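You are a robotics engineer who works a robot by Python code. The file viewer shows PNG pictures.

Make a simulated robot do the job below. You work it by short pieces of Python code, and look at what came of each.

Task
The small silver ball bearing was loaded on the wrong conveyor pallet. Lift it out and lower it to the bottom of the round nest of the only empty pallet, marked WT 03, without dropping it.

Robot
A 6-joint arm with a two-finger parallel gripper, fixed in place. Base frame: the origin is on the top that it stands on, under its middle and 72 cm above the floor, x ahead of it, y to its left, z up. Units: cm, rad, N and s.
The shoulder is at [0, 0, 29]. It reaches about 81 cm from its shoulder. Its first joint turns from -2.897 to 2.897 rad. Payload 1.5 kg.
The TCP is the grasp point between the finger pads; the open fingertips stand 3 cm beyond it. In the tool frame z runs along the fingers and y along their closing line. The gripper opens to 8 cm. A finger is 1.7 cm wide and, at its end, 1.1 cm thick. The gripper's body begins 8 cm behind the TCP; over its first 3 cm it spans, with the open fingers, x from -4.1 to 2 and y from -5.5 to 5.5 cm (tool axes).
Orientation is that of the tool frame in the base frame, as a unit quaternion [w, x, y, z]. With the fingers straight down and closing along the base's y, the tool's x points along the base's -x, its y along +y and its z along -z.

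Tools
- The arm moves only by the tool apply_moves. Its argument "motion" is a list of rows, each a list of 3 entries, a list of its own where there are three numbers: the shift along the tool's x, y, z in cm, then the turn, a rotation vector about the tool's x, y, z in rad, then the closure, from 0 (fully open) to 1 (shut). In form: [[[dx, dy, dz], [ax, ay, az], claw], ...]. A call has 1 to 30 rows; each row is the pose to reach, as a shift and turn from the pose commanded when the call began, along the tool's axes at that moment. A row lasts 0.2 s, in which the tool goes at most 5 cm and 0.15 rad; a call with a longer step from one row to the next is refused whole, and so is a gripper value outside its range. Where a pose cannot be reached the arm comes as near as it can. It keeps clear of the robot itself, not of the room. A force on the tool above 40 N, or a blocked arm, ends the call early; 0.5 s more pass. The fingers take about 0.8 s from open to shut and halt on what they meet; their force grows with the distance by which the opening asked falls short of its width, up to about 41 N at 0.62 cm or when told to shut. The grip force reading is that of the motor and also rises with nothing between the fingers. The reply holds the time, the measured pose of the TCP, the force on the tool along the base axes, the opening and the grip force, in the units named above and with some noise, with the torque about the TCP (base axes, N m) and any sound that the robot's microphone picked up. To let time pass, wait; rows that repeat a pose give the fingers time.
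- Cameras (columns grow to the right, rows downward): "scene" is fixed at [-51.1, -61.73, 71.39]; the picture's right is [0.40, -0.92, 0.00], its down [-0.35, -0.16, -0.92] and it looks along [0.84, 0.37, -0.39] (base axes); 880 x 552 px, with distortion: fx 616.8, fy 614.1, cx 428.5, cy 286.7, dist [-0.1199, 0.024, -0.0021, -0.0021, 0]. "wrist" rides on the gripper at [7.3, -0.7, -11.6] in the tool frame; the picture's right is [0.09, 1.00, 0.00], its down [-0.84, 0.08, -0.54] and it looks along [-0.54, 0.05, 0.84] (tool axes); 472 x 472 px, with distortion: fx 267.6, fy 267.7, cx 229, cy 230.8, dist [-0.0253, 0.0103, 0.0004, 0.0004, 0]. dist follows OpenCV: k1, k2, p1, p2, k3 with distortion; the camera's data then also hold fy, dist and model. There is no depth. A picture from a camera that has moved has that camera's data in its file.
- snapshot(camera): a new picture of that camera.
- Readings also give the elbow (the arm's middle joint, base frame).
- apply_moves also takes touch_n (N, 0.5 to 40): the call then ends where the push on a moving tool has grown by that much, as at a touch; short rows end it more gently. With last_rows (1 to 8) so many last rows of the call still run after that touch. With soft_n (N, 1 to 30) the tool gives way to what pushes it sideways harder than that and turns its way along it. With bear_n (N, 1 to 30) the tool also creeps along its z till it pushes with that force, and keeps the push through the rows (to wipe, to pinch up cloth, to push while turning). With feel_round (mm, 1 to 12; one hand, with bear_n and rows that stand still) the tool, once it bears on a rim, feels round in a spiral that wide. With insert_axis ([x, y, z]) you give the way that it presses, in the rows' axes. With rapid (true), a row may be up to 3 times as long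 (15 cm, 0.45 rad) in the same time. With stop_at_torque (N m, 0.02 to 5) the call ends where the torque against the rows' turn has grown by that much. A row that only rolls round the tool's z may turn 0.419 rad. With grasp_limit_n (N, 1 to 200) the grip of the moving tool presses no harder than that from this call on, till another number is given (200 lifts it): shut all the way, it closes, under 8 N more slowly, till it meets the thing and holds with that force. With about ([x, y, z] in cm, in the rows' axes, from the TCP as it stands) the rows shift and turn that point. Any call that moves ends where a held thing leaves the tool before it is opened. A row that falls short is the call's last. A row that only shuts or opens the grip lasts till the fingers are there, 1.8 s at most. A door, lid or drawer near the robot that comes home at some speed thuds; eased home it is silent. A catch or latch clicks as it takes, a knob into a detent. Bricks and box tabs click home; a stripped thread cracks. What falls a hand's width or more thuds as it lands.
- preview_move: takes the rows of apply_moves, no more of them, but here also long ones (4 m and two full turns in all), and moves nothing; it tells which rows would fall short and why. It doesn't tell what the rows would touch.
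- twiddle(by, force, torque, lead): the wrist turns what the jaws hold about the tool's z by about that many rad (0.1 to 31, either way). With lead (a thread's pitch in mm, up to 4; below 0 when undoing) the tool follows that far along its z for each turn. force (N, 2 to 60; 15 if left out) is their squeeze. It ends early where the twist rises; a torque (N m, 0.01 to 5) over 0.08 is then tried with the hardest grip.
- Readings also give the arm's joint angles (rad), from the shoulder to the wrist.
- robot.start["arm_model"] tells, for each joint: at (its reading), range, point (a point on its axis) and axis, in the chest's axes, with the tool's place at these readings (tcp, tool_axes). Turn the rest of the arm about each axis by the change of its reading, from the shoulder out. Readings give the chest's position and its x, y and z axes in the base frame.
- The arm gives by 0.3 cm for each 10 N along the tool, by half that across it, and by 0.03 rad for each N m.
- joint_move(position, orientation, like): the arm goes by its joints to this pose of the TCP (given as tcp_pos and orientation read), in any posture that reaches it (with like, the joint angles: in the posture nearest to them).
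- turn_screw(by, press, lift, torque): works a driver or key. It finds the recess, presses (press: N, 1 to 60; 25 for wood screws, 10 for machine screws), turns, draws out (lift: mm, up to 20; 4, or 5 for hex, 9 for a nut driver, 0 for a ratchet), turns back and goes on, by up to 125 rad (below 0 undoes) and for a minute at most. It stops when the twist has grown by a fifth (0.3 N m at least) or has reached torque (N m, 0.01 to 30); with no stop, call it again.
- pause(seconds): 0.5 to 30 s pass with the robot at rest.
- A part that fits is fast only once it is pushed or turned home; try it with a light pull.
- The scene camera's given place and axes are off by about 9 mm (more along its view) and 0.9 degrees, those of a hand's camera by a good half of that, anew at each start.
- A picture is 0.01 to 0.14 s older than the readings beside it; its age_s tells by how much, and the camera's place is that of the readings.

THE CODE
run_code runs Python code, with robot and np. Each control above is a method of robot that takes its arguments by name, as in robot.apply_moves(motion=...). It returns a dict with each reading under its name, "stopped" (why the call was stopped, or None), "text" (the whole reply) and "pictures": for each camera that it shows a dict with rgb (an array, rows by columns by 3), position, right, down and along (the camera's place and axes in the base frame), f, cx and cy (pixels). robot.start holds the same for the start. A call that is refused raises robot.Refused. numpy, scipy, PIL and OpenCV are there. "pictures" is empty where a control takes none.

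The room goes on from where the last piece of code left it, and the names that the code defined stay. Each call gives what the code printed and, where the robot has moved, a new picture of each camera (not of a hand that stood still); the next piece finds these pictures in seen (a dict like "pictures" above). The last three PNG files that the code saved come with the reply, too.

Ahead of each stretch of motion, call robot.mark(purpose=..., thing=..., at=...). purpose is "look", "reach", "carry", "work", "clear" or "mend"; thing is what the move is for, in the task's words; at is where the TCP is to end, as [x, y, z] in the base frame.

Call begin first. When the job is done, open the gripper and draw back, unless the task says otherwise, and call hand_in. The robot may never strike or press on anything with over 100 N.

Request:
begin()

```text
The code runs in /workdir/runs/start0.
time_s: 0.0
tcp_pos: [10.22, -27.25, 50.53]
orientation: [0.0, 0.0, 1.0, 0.0]
wrist_force: [-0.1, 0.1, -0.2]
moment: [0.01, -0.02, 0.0]
gripper_width: 8.01
gripper_force: 0.0
joint angles: [1.213, 0.059, 0.0, 1.086, -1.11, 2.656, -2.325]
elbow: [1.56, -4.29, 58.64]
chest position: [-0.14, 0.06, 28.94]
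chest axes: [[1.0, 0.0, 0.0], [0.0, 1.0, 0.0], [0.0, 0.0, 1.0]]
at 0 s; pictures: scene, wrist
```

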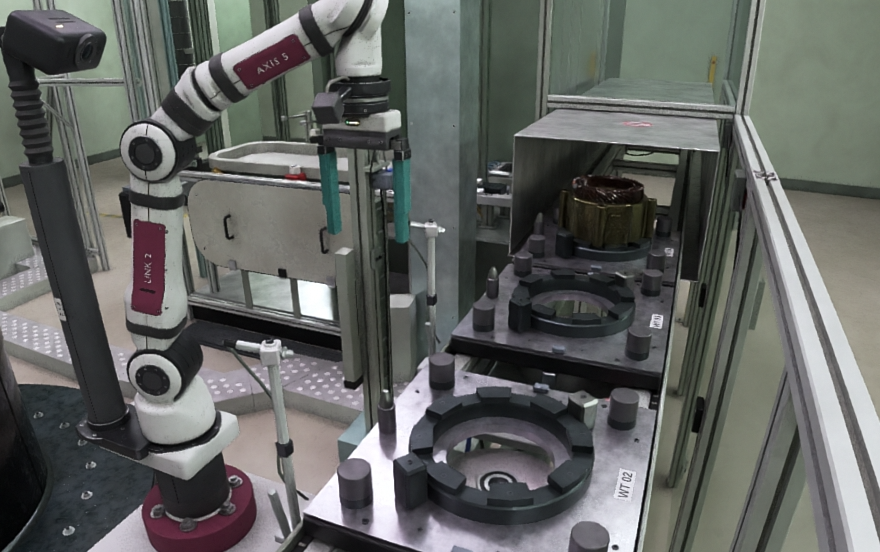

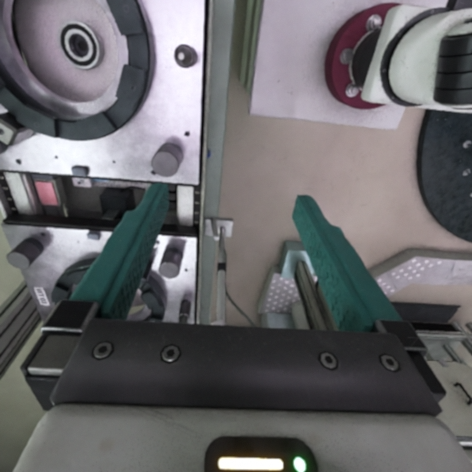

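```python
import cv2, json
from PIL import Image
S=robot.start
print({k:v for k,v in S.items() if k not in('pictures','text')})
for k,p in S['pictures'].items():
    print(k,{a:b for a,b in p.items() if a!='rgb'})
def crop(p,box,s,name):
    im=Image.fromarray(p['rgb']).crop(box); im=im.resize((im.width*s,im.height*s),Image.BICUBIC); im.save(name)
sc=S['pictures']['scene']; w0=S['pictures']['wrist']
crop(sc,(380,330,680,552),4,'a.png'); crop(sc,(440,170,720,390),4,'b.png'); crop(w0,(0,0,240,340),4,'c.png')
```

```text
{'stopped': None, 'time_s': 0.0, 'tcp_pos': [10.22, -27.25, 50.53], 'orientation': [0.0, 0.0, 1.0, 0.0], 'wrist_force': [-0.1, 0.1, -0.2], 'moment': [0.01, -0.02, 0.0], 'gripper_width': 8.01, 'gripper_force': 0.0, 'joint angles': [1.213, 0.059, 0.0, 1.086, -1.11, 2.656, -2.325], 'elbow': [1.56, -4.29, 58.64], 'chest position': [-0.14, 0.06, 28.94], 'chest axes': [[1.0, 0.0, 0.0], [0.0, 1.0, 0.0], [0.0, 0.0, 1.0]], 'arm_model': {'at': [1.213, 0.05899, 0.0, 1.08507, -1.1109, 2.65657, -2.32408], 'range': [[-2.86234, 2.86234], [-1.46608, 2.05949], [0.0, 0.0], [0.03491, 2.56563], [-2.86234, 2.86234], [-2.86234, 2.86234], [-3.00197, 3.00197]], 'point': [[0.0, 0.0, -10.0], [0.0, 0.0, 0.0], [0.19, -0.5, 8.99], [1.67, -4.46, 29.77], [4.09, -10.94, 36.21], [10.16, -27.17, 44.1], [10.16, -27.18, 37.1]], 'axis': [[0.0, 0.0, -1.0], [0.9367, 0.3501, 0.0], [0.0, 0.0, 0.0], [0.9367, 0.3501, 0.0], [0.3187, -0.8527, 0.414], [0.6319, -0.5928, -0.4993], [0.0009, -0.0006, -1.0]], 'slides': [False, False, False, False, False, False, False], 'tcp': [10.18, -27.19, 21.6], 'tool_axes': [[-1.0, 0.0002, -0.0009], [0.0002, 1.0, -0.0006], [0.0009, -0.0006, -1.0]]}}
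scene {'position': array([-51.1 , -61.73,  71.39]), 'right': array([ 0.4026, -0.9154,  0.    ]), 'down': array([-0.3548, -0.156 , -0.9218]), 'along': array([ 0.8438,  0.3711, -0.3876]), 'f': 616.8, 'cx': 428.5, 'cy': 286.7, 'fy': 614.1, 'dist': array([-0.1199,  0.024 , -0.0021, -0.0021,  0.    ]), 'model': 'radial', 'age_s': 0.076}
wrist {'position': array([  2.81, -27.79,  62.01]), 'right': array([-0.0924,  0.9958, -0.0017]), 'down': array([0.8359, 0.0785, 0.5432]), 'along': array([ 0.541 ,  0.0487, -0.8396]), 'f': 267.6, 'cx': 229.0, 'cy': 230.8, 'fy': 267.7, 'dist': array([-0.0253,  0.0103,  0.0004,  0.0004,  0.    ]), 'model': 'radial', 'age_s': 0.027}
at 0 s; pictures: a.png, b.png, c.png
```

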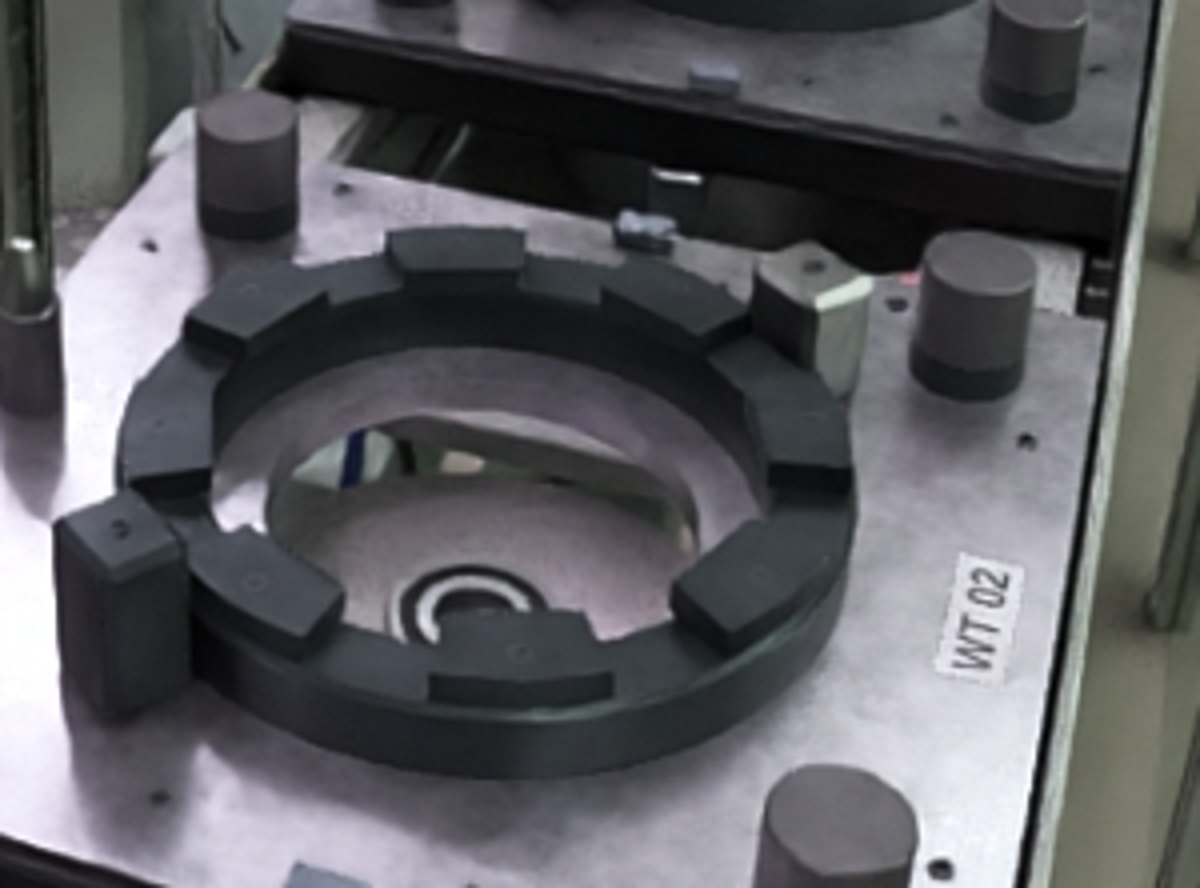

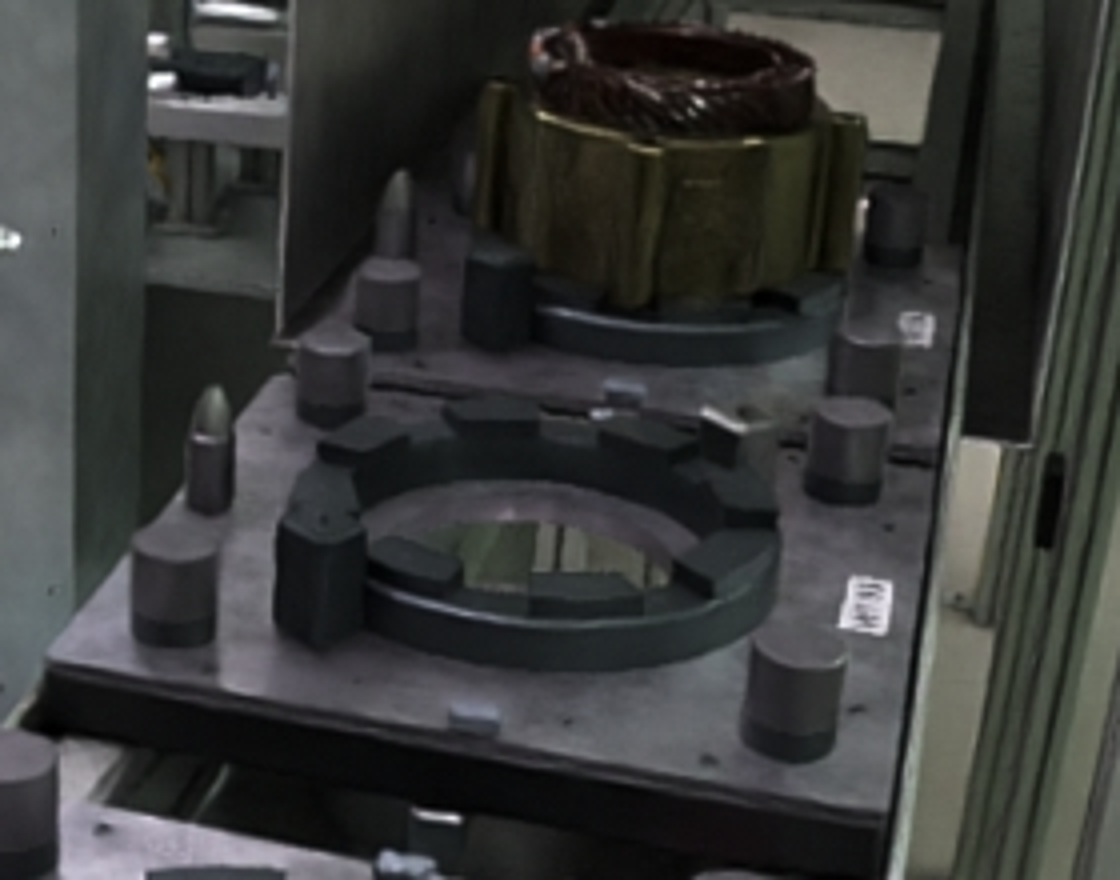

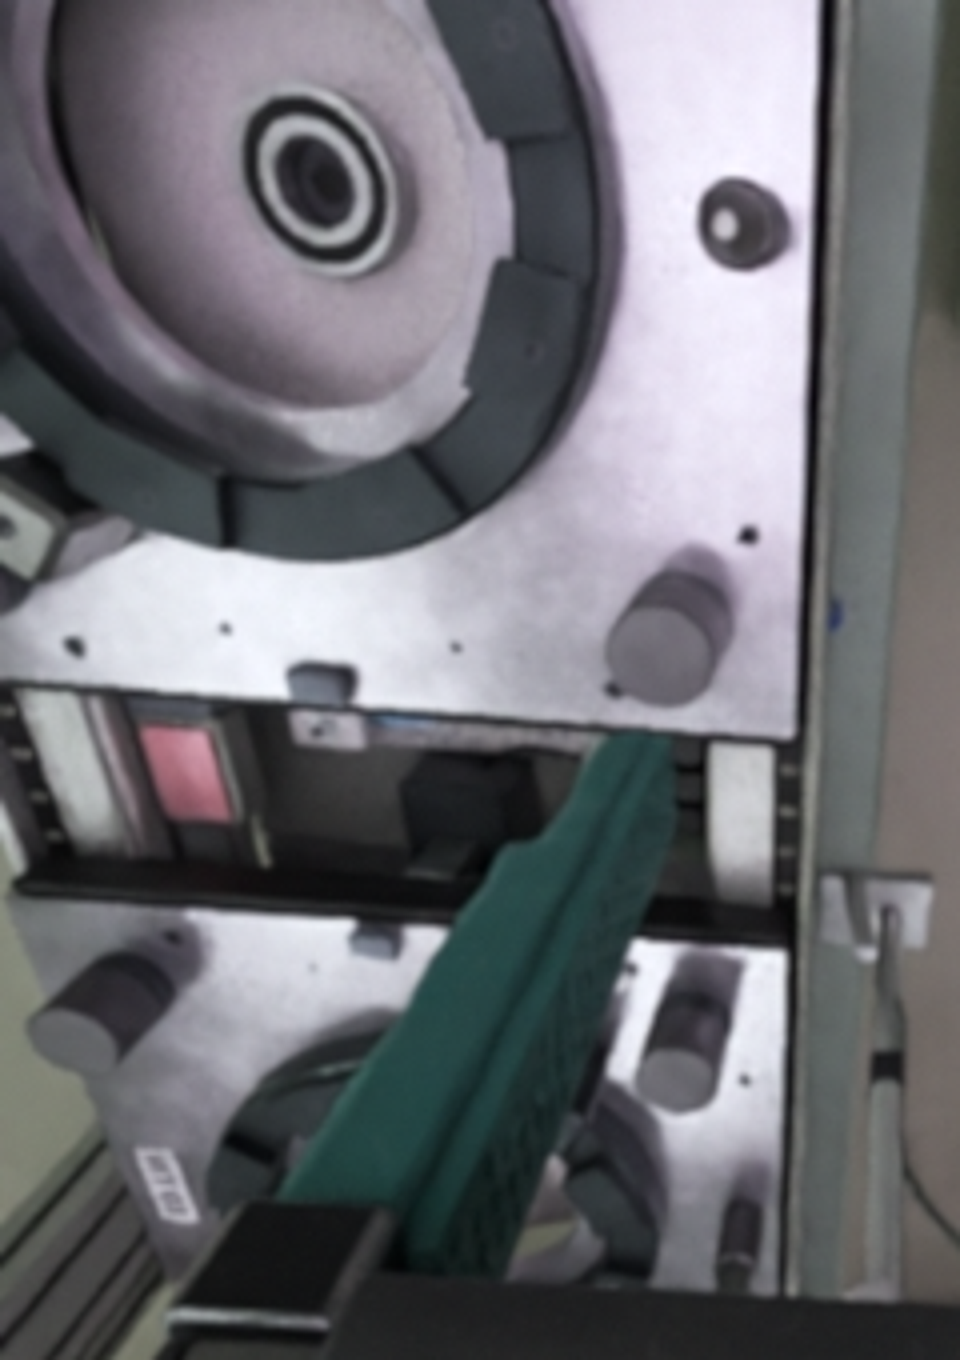

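```python
def K(p): return np.array([[p['f'],0,p['cx']],[0,p['fy'],p['cy']],[0,0,1]])
def ray(p,uv):
    n=cv2.undistortPoints(np.array([[uv]],float),K(p),np.array(p['dist']))[0,0]
    d=n[0]*p['right']+n[1]*p['down']+p['along']; return np.array(p['position'],float),d/np.linalg.norm(d)
def proj(p,X):
    X=np.atleast_2d(X)-p['position']; c=np.stack([X@p['right'],X@p['down'],X@p['along']],1)
    return cv2.projectPoints(c,np.zeros(3),np.zeros(3),K(p),np.array(p['dist']))[0][:,0]
def tri(*obs):
    A=np.zeros((3,3));b=np.zeros(3);rs=[ray(*o) for o in obs]
    for o,d in rs:
        M=np.eye(3)-np.outer(d,d);A+=M;b+=M@o
    X=np.linalg.solve(A,b)
    return X.round(2),[round(float(np.linalg.norm(np.cross(X-o,d))),2) for o,d in rs]
def onz(p,uv,z):
    o,d=ray(p,uv); return (o+d*(z-o[2])/d[2])
A=lambda u,v:(380+u/4-.5,330+v/4-.5); B=lambda u,v:(440+u/4-.5,170+v/4-.5); C=lambda u,v:(u/4-.5,v/4-.5)
F={'bearing':(A(472,612),C(318,181)),'post02':(A(248,116),C(660,655)),'pin':(A(22,240),C(722,226)),'post03L':(B(174,545),C(677,1078)),'post03R':(B(798,655),C(72,1040)),
'hole1':(A(150,245),C(748,535)),'hole2':(A(343,188),C(613,690)),'hole3':(A(896,303),C(75,646)),'label':(B(866,604),C(167,1186)),'blk':(A(814,266),C(3,525)),'tag03':(B(475,712),C(375,943))}
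for k,(a,b) in F.items(): print(k,tri((sc,a),(w0,b)))
```

```text
bearing (array([  3.09, -46.33,  23.12]), [0.3, 0.3])
post02 (array([ 14.02, -34.67,  31.39]), [0.28, 0.28])
pin (array([  2.97, -32.41,  32.55]), [0.01, 0.01])
post03L (array([ 30.11, -34.65,  32.06]), [0.5, 0.5])
post03R (array([ 31.47, -57.88,  31.14]), [0.63, 0.63])
hole1 (array([ 11.19, -32.53,  27.58]), [0.16, 0.16])
hole2 (array([ 16.7 , -37.09,  27.72]), [0.28, 0.28])
hole3 (array([ 17.13, -55.54,  27.28]), [0.55, 0.55])
label (array([ 43.13, -59.61,  28.04]), [0.88, 0.88])
blk (array([ 12.16, -53.44,  31.13]), [0.56, 0.56])
tag03 (array([ 27.85, -47.02,  28.4 ]), [0.68, 0.68])
at 0 s; pictures: none, as the robot has not moved
```

```python
from scipy.spatial.transform import Rotation as Rot
def circ(P):
    P=np.array(P)[:,:2]; s=np.linalg.lstsq(np.c_[2*P,np.ones(len(P))],(P**2).sum(1),rcond=None)[0]
    r=np.sqrt(s[2]+s[0]**2+s[1]**2); return s[:2].round(2),round(r,2),(np.linalg.norm(P-s[:2],axis=1)-r).round(2)
print('bearing',circ([onz(w0,C(*q),23.1) for q in [(295,87),(240,150),(262,235),(340,276),(398,205),(365,118)]]))
print('hole w',circ([onz(w0,C(*q),27.5) for q in [(50,60),(85,230),(190,370),(300,408),(420,370),(470,230),(440,90)]]))
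print('ring02',circ([onz(sc,A(*q),30.2) for q in [(120,450),(300,680),(520,718),(750,660),(855,480),(560,255),(350,262)]]))
print('ring03',circ([onz(sc,B(*q),30.2) for q in [(290,500),(400,605),(560,628),(700,605),(778,530),(570,418),(430,420)]]))
def R_of(r):
    q=r['orientation']; return Rot.from_quat([q[1],q[2],q[3],q[0]])
cmdP=np.array(S['tcp_pos']); cmdR=R_of(S); R0=cmdR
def rows(poses):
    return [[ [float(x) for x in cmdR.inv().apply(np.array(p)-cmdP)], [float(x) for x in (cmdR.inv()*R).as_rotvec()], float(g)] for p,R,g in poses]
print(robot.preview_move(motion=rows([((3,-46.3,38),R0,0),((3,-46.3,25),R0,0),((3,-46.3,40),R0,0),((42,-46.3,40),R0,0),((42,-46.3,25),R0,0)]))['text'])
crop(sc,(290,60,440,260),5,'a.png'); crop(w0,(0,150,472,472),2,'b.png')
```

```text
bearing (array([  3.04, -46.04]), np.float64(2.38), array([-0.01, -0.09,  0.1 , -0.03, -0.06,  0.09]))
hole w (array([  3.22, -45.41]), np.float64(5.45), array([-0.07, -0.08,  0.22, -0.04, -0.1 , -0.08,  0.14]))
ring02 (array([  1.69, -47.06]), np.float64(10.12), array([-0.24,  0.21,  0.1 , -0.07, -0.21,  0.29, -0.09]))
ring03 (array([ 43.99, -45.96]), np.float64(10.68), array([-0.77,  0.6 ,  0.36, -0.42, -0.4 ,  0.68, -0.14]))
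would fall short: row 4, 5 (row 4: joint 5 at its end (1 is at the shoulder); short by 29.5 cm and 0.0 rad; no clear posture reaches the last pose from here; it does with the tool turned by [-0.367, -0.367, 0.0] rad about the base axes)
at 0 s; pictures: scene, wrist, a.png, b.png
```

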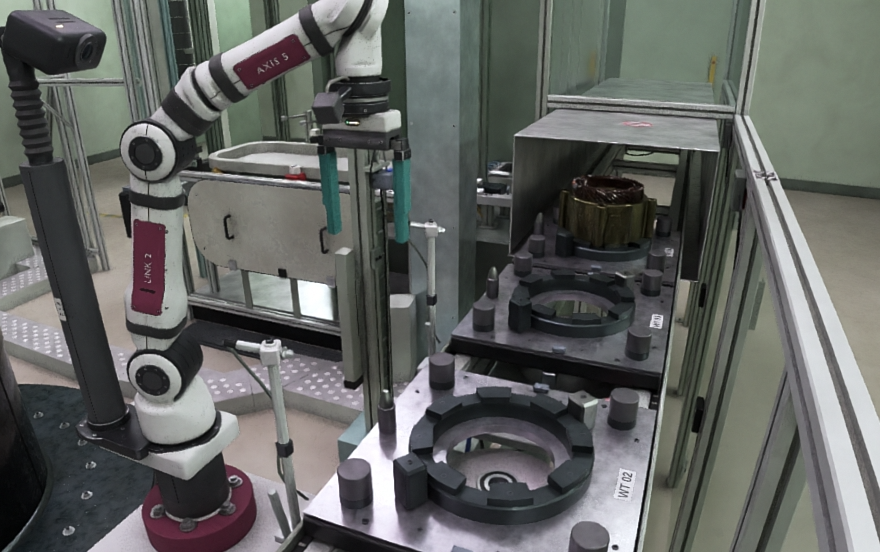

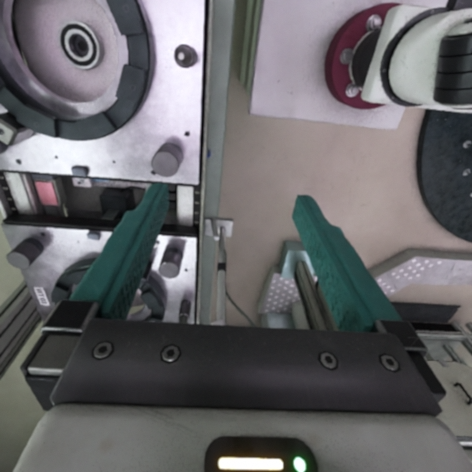

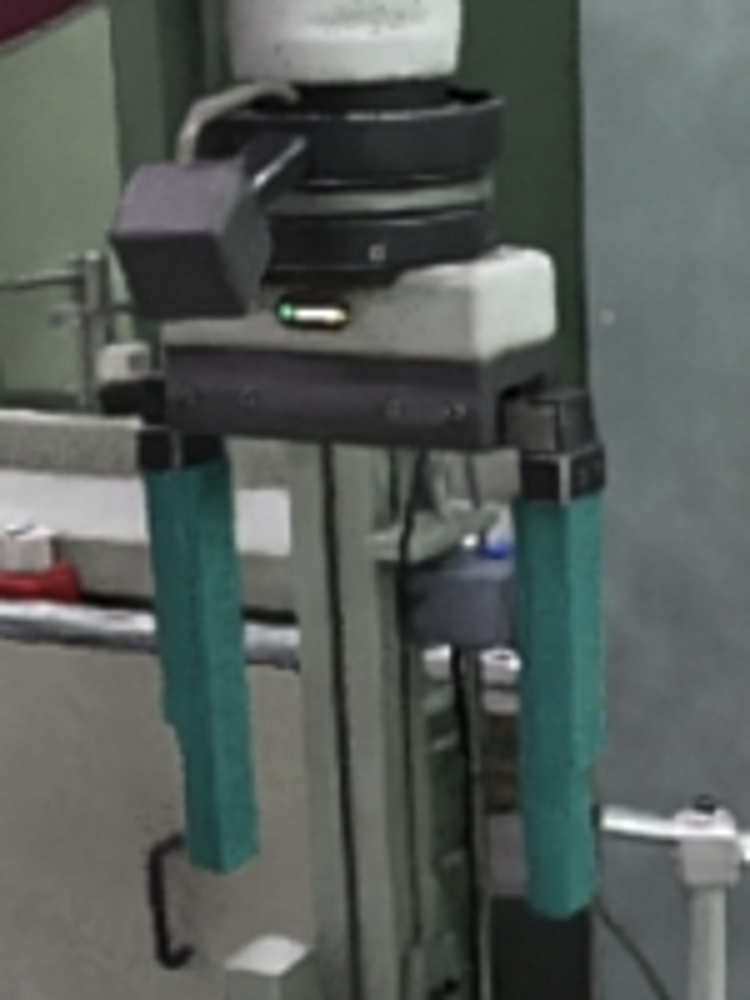

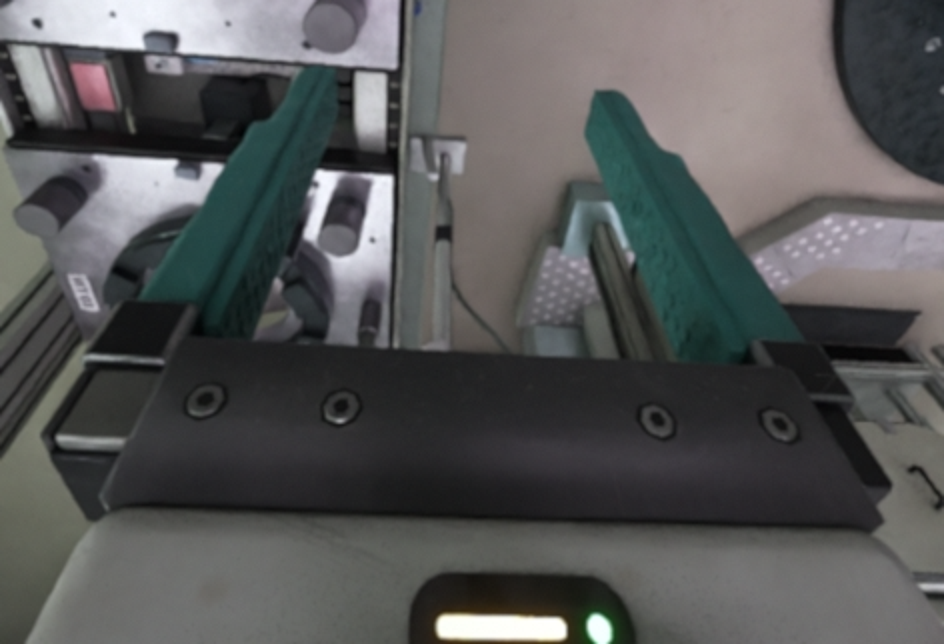

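```python
from scipy.optimize import least_squares
M=S['arm_model']; q0=np.array(M['at']); rng=np.array(M['range']); chest=np.array([0,0,29.0])
idx=[0,1,3,4,5,6]
def fk(q,pts=False):
    Rm=np.eye(3);t=np.zeros(3);P=[]
    for i in idx:
        a=np.array(M['axis'][i]);a=a/np.linalg.norm(a);p=np.array(M['point'][i])
        P.append(Rm@p+t+chest)
        Ri=Rot.from_rotvec(a*(q[i]-q0[i])).as_matrix(); t=Rm@(p-Ri@p)+t; Rm=Rm@Ri
    out=(Rm@np.array(M['tcp'])+t+chest, Rot.from_matrix(Rm@np.array(M['tool_axes']).T))
    return out+(np.array(P),) if pts else out
def full(x):
    q=np.zeros(7);q[idx]=x;return q
def ik(p,R,qs):
    def f(x):
        P,Q=fk(full(x)); return np.r_[P-p,30*(Q*R.inv()).as_rotvec()]
    s=least_squares(f,np.clip(np.array(qs)[idx],rng[idx,0]+1e-3,rng[idx,1]-1e-3),bounds=(rng[idx,0],rng[idx,1]),max_nfev=80)
    return full(s.x),np.linalg.norm(s.fun)
q=q0
for p in [(7,-37,45),(3,-46,38),(3,-46,25),(3,-46,36),(10,-46,36),(20,-46,36),(25,-46,36),(30,-46,36),(35,-46,36),(39,-46,36),(42.5,-46,36),(42.5,-46,30),(42.5,-46,25)]:
    q,e=ik(np.array(p),R0,q); print(p,q.round(2),round(e,2))
rs=np.random.RandomState(0)
for p in [(3,-46,25),(42.5,-46,36),(42.5,-46,25)]:
    sol=[]
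    for k in range(25):
        q,e=ik(np.array(p),R0,rs.uniform(rng[:,0],rng[:,1]))
        if not any(np.abs(q-s).max()<.05 for s,_ in sol): sol.append((q,e))
    sol.sort(key=lambda s:s[1]); print(p)
    for q,e in sol[:8]: print('  ',q.round(2),round(e,2))
```

```text
(7, -37, 45) [ 1.38  0.29  0.    0.99 -0.88  2.35 -2.26] 0.0
(3, -46, 38) [ 1.51  0.59  0.    0.79 -0.77  2.19 -2.28] 0.0
(3, -46, 25) [ 1.51  0.56  0.    1.31 -0.44  1.51 -1.95] 0.0
(3, -46, 36) [ 1.51  0.56  0.    0.91 -0.69  2.05 -2.2 ] 0.0
(10, -46, 36) [ 1.36  0.61  0.    0.83 -0.72  2.11 -2.08] 0.0
(20, -46, 36) [ 1.16  0.88  0.    0.34 -0.98  2.5  -2.14] 0.0
(25, -46, 36) [ 1.07  0.95  0.    0.21 -1.03  2.55 -2.1 ] 1.48
(30, -46, 36) [ 0.99  0.97  0.    0.21 -0.95  2.45 -1.94] 3.34
(35, -46, 36) [ 0.92  0.98  0.    0.21 -0.87  2.34 -1.79] 5.43
(39, -46, 36) [ 0.87  1.    0.    0.21 -0.81  2.26 -1.68] 7.25
(42.5, -46, 36) [ 0.82  1.01  0.    0.21 -0.76  2.18 -1.59] 8.93
(42.5, -46, 30) [ 0.82  1.1   0.    0.21 -0.72  2.1  -1.54] 6.97
(42.5, -46, 25) [ 0.82  1.17  0.    0.21 -0.67  2.02 -1.5 ] 5.64
(3, -46, 25)
   [ 1.51  0.56  0.    1.31 -0.44  1.51 -1.95] 0.0
   [ 1.51  0.56  0.    1.31 -2.7  -1.51  2.08] 0.0
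   [ 1.51  1.2   0.    0.03 -1.92 -2.78  2.86] 6.97
   [-1.64 -1.23  0.    0.03  1.3  -2.86  2.93] 6.98
   [ 1.41  1.19  0.    0.03 -1.84 -2.86 -3.  ] 11.32
   [ 1.35  0.37  0.    1.87  2.86 -0.81  2.35] 13.27
   [-2.6  -1.47  0.    2.57 -1.21 -2.86  1.06] 36.55
   [-0.67 -1.47  0.    2.57 -2.48 -2.86 -1.48] 36.56
(42.5, -46, 36)
   [ 0.82  1.01  0.    0.21 -0.76  2.18 -1.59] 8.93
   [-2.32 -1.21  0.    0.21  2.1   2.58 -1.87] 8.94
   [ 0.83  0.97  0.    0.29 -2.43 -2.09  3.  ] 9.03
   [ 0.81  1.08  0.    0.03 -2.23 -2.4  -3.  ] 9.34
   [-2.29 -1.15  0.    0.03  0.81 -2.24  3.  ] 10.05
   [ 0.67  0.59  0.    1.27  2.86 -1.05  3.  ] 20.84
   [ 0.59  0.61  0.    1.22  2.86 -1.17 -3.  ] 21.61
   [-2.06 -1.31  0.    0.03 -2.86  1.75 -1.54] 27.79
(42.5, -46, 25)
   [ 0.82  1.17  0.    0.21 -0.67  2.02 -1.5 ] 5.64
   [-2.32 -1.37  0.    0.21  2.25  2.37 -1.71] 5.64
   [ 0.82  1.17  0.    0.21 -2.47 -2.02  2.99] 5.65
   [-2.32 -1.41  0.    0.28  0.96 -2.46 -3.  ] 5.7
   [ 0.8   1.24  0.    0.03 -2.31 -2.3  -3.  ] 7.32
   [ 0.69  0.73  0.    1.31  2.86 -0.92  3.  ] 17.4
   [-2.09 -1.47  0.    0.03 -2.86  1.62 -1.57] 25.71
   [-2.17 -1.47  0.    0.5   1.62  2.86  3.  ] 31.29
at 0 s; pictures: none, as the robot has not moved
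```

```python
def Rlean(az,th,camout):
    # fingers lean toward azimuth az by th; closing line level
    u=np.array([np.cos(az),np.sin(az),0]); z=u*np.sin(th)-np.array([0,0,1])*np.cos(th)
    x=u*np.cos(th)+np.array([0,0,1])*np.sin(th)
    if not camout: x=-x
    return Rot.from_matrix(np.c_[x,np.cross(z,x),z])
c3=np.array([43,-46.3]); az3=np.arctan2(c3[1],c3[0]); u3=c3/np.linalg.norm(c3)
for off,zt in [(0,22),(-1,22),(-2,22),(-1,25),(-2,28.5),(-4,32.5),(0,33),(-10,33.5)]:
    q=np.array([.82,1.0,0,.4,-.7,2,-1.5]); o=[]
    for th in range(8,36,2):
        R=Rlean(az3,np.radians(th),False); p=np.r_[c3+off*u3,zt]-3*R.apply([0,0,1])
        q1,e=ik(p,R,q)
        if e<.02: o.append((th,q1.round(2).tolist()))
    print(off,zt,o[:2])
for co in (False,True):
  for qs in ([.82,1.0,0,.4,-.7,2,-1.5 if not co else 1.6],[.82,1.0,0,.4,-2.5,-2,2.5 if not co else -.5]):
    R=Rlean(az3,np.radians(18),co); print(co,*ik(np.r_[c3,22]-3*R.apply([0,0,1]),R,qs))
```

```text
0 22 [(18, [0.82, 1.06, 0.0, 0.44, -0.47, 1.59, -0.47]), (20, [0.82, 0.97, 0.0, 0.63, -0.41, 1.42, -0.41])]
-1 22 [(16, [0.82, 1.04, 0.0, 0.46, -0.49, 1.63, -0.49]), (18, [0.82, 0.96, 0.0, 0.64, -0.42, 1.46, -0.42])]
-2 22 [(14, [0.82, 1.03, 0.0, 0.47, -0.5, 1.67, -0.5]), (16, [0.82, 0.95, 0.0, 0.65, -0.44, 1.51, -0.44])]
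-1 25 [(18, [0.82, 1.01, 0.0, 0.43, -0.5, 1.67, -0.5]), (20, [0.82, 0.91, 0.0, 0.62, -0.43, 1.49, -0.43])]
-2 28.5 [(20, [0.82, 0.89, 0.0, 0.55, -0.49, 1.62, -0.48]), (22, [0.82, 0.81, 0.0, 0.7, -0.43, 1.48, -0.43])]
-4 32.5 [(18, [0.82, 0.98, 0.0, 0.21, -0.67, 2.02, -0.67]), (20, [0.82, 0.81, 0.0, 0.55, -0.53, 1.72, -0.53])]
0 33 [(28, [0.82, 0.85, 0.0, 0.51, -0.45, 1.54, -0.45]), (30, [0.82, 0.77, 0.0, 0.67, -0.4, 1.39, -0.4])]
-10 33.5 [(8, [0.82, 0.81, 0.0, 0.46, -0.75, 2.16, -0.75]), (10, [0.82, 0.72, 0.0, 0.63, -0.65, 1.98, -0.65])]
False [ 0.82210672  1.05707497  0.          0.43808922 -0.47140851  1.58938276
 -0.47103413] 1.2977826977080284e-13
False [ 0.92894852  0.74254241  0.          1.16463129 -2.62981697 -0.93101425
  3.00197   ] 8.140759234951275
True [ 0.82213718  1.25176702  0.          0.03491    -0.59692788  1.87244074
  2.54496561] 0.12939558103773902
True [ 0.82234654  1.06126633  0.          0.42895231 -2.66760868 -1.59596645
  0.47382001] 6.20363212928732e-14
at 0 s; pictures: none, as the robot has not moved
```

```python
def snap(cam,n=6):
    ps=[robot.snapshot(camera=cam) for _ in range(n)]
    p=dict(ps[0]['pictures'][cam]); p['rgb']=np.mean([x['pictures'][cam]['rgb'].astype(float) for x in ps],0).round().astype(np.uint8)
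    for k in('position','right','down','along'): p[k]=np.mean([x['pictures'][cam][k] for x in ps],0)
    return p,ps
sc,ps=snap('scene'); w0,ps=snap('wrist'); print(ps[0]['text']); print([x['pictures']['wrist']['position'] for x in ps])
def cropg(p,box,s,name,pts=None,g=0.7,lines=None):
    im=(255*(p['rgb']/255.)**g).astype(np.uint8)[box[1]:box[3],box[0]:box[2]]
    im=cv2.resize(im,None,fx=s,fy=s,interpolation=cv2.INTER_CUBIC)
    if pts is not None:
        for u in pts: cv2.circle(im,(int((u[0]-box[0]+.5)*s),int((u[1]-box[1]+.5)*s)),2,(255,0,0),-1)
    Image.fromarray(im).save(name)
T=np.array(S['tcp_pos'])
tips=[T+R0.apply([x,y,3]) for x in(-.85,.85) for y in(-5.1,-4,4,5.1)]
cropg(sc,(295,65,435,255),6,'a.png',proj(sc,np.array(tips+[w0['position']])))
cropg(w0,(120,160,350,260),6,'b.png',proj(w0,np.array(tips)))
cropg(sc,(295,335,515,552),5,'c.png')
```

```text
taken
[array([  2.81, -27.79,  62.01]), array([  2.81, -27.79,  62.01]), array([  2.81, -27.79,  62.01]), array([  2.81, -27.79,  62.01]), array([  2.81, -27.79,  62.01]), array([  2.81, -27.79,  62.01])]
at 0 s; pictures: a.png, b.png, c.png
```

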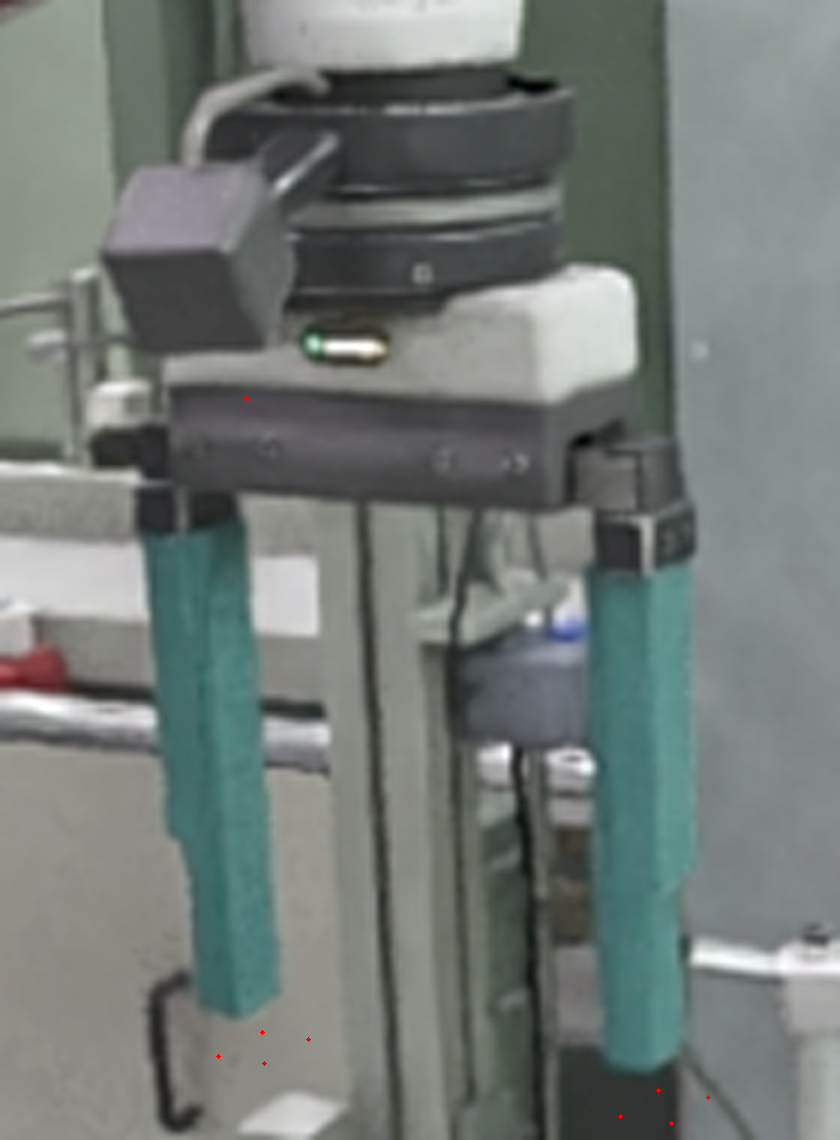

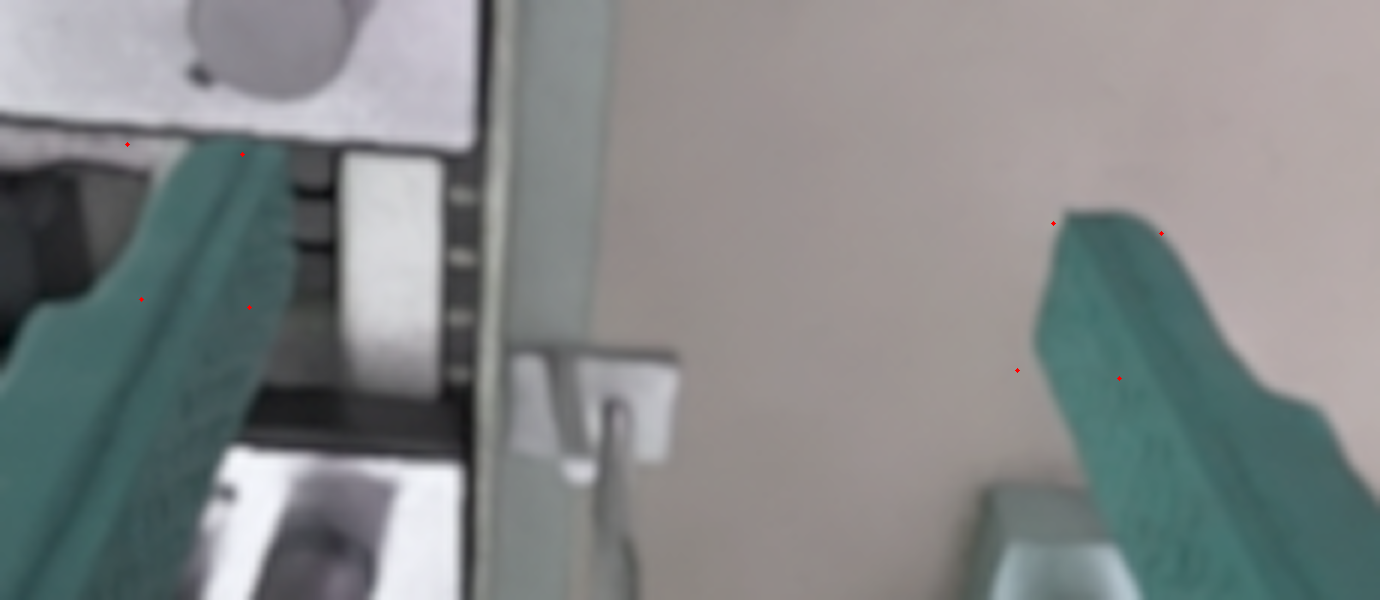

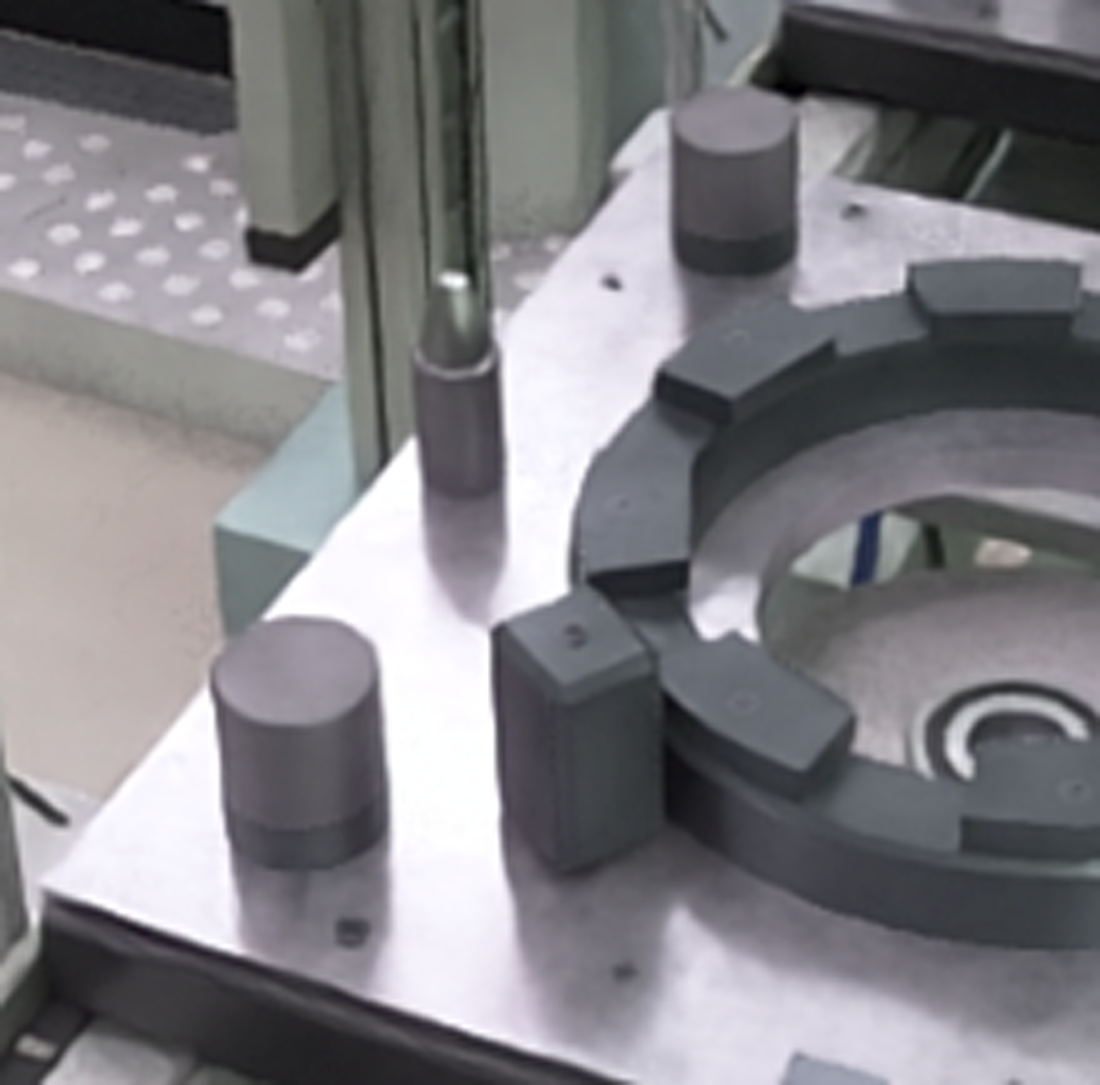

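```python
from scipy.spatial.transform import Slerp
from scipy.interpolate import PchipInterpolator
cmdG=0.0; last=S
def ease(t): return t*t*(3-2*t)
def line(p,R,g,n):
    sl=Slerp([0,1],Rot.concatenate([cmdR,R]))
    return [(cmdP+(np.array(p)-cmdP)*ease(k/n),sl(ease(k/n)),cmdG+(g-cmdG)*ease(k/n)) for k in range(1,n+1)]
def go(poses,**kw):
    global cmdP,cmdR,cmdG,last
    r=robot.apply_moves(motion=rows(poses),**kw); last=r
    if r['stopped']: cmdP=np.array(r['tcp_pos']); cmdR=R_of(r)
    else: cmdP,cmdR=np.array(poses[-1][0]),poses[-1][1]
    cmdG=poses[-1][2]; print(r['text']); return r
def tcp_for(tip,R): return np.array(tip,float)-3*R.apply([0,0,1])
Rp=Rlean(np.radians(-15),np.radians(20),False)
P1=tcp_for([3.1,-46.1,35.5],Rp)
ps=line(P1,Rp,0.25,11)
t=robot.preview_move(motion=rows(ps+[(tcp_for([3.1,-46.1,22],Rp),Rp,.25)]))['text']; print(t)
if 'would fall short:' not in t:
    robot.mark(purpose='reach',thing='small silver ball bearing',at=P1.round(1).tolist())
    r1=go(ps); w1,_=snap('wrist'); s1,_=snap('scene')
    cropg(w1,(0,0,472,340),3,'a.png')
```

```text
every row is in reach
time_s: 2.9
tcp_pos: [2.02, -45.67, 38.38]
orientation: [0.172, 0.128, 0.976, -0.024]
wrist_force: [0.0, 0.0, -0.4]
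moment: [0.03, 0.01, -0.01]
gripper_width: 5.89
gripper_force: 0.0
joint angles: [1.691, 0.475, 0.0, 1.016, -0.288, 1.946, -2.046]
elbow: [-1.89, -16.22, 54.24]
joints allow a turn about the tool's z of: [5.061, -0.873]
chest position: [-0.14, 0.06, 28.94]
chest axes: [[1.0, 0.0, 0.0], [0.0, 1.0, 0.0], [0.0, 0.0, 1.0]]
at 3 s; pictures: scene, wrist, a.png
```

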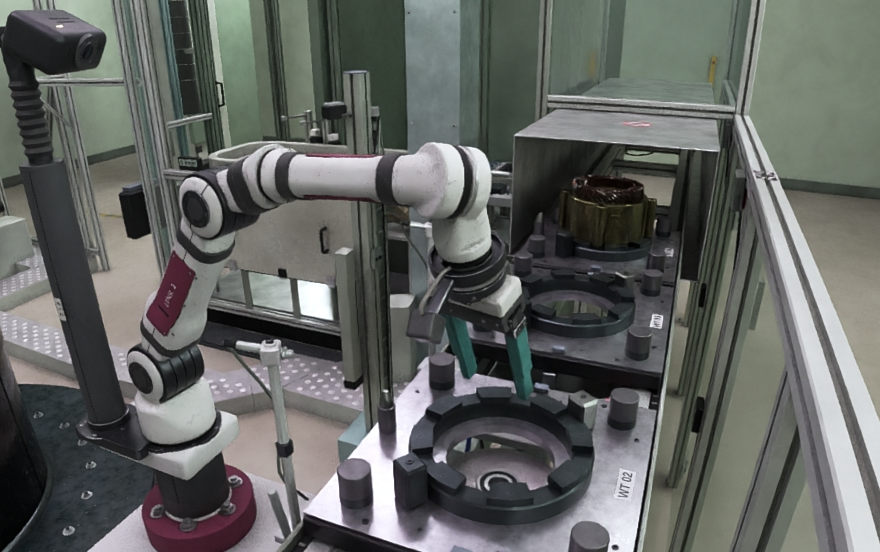

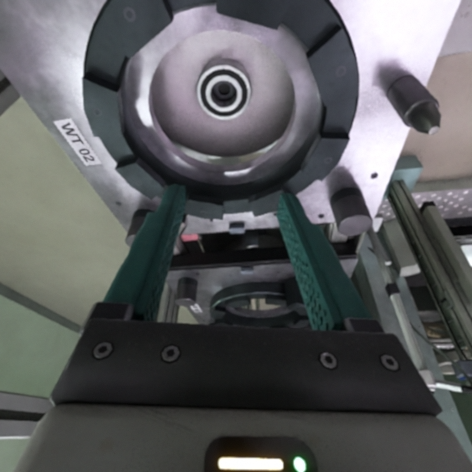

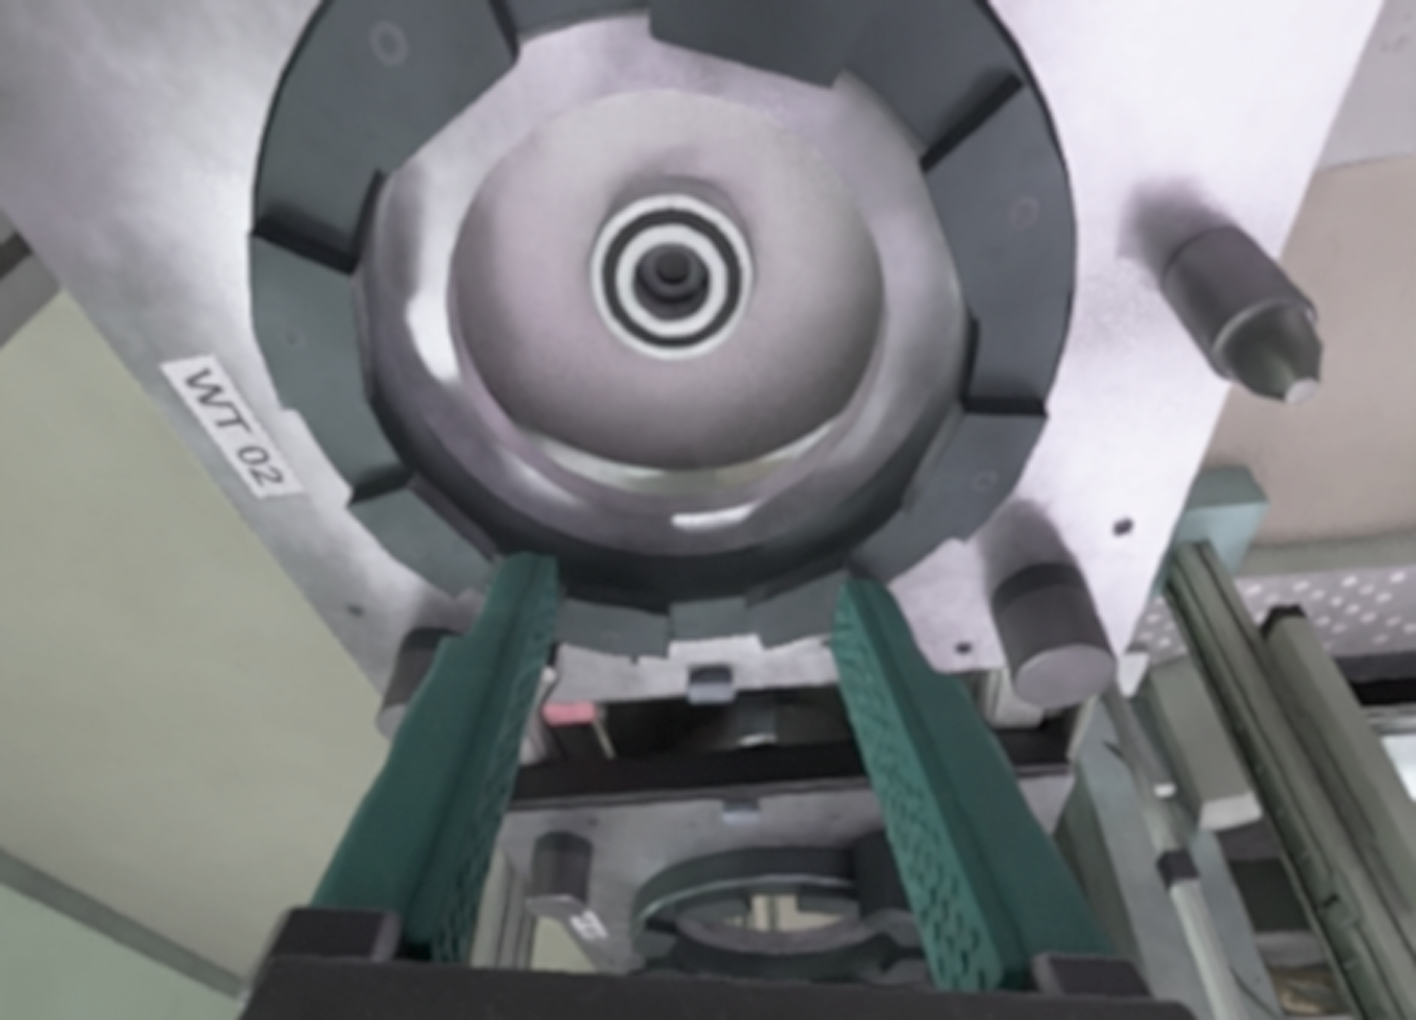

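```python
cropg(w1,(180,45,270,135),10,'a.png',g=.6)
cropg(w0,(40,5,130,95),10,'b.png',g=.6)
cropg(s1,(395,270,555,410),6,'c.png')
```

```text
at 3 s; pictures: a.png, b.png, c.png
```

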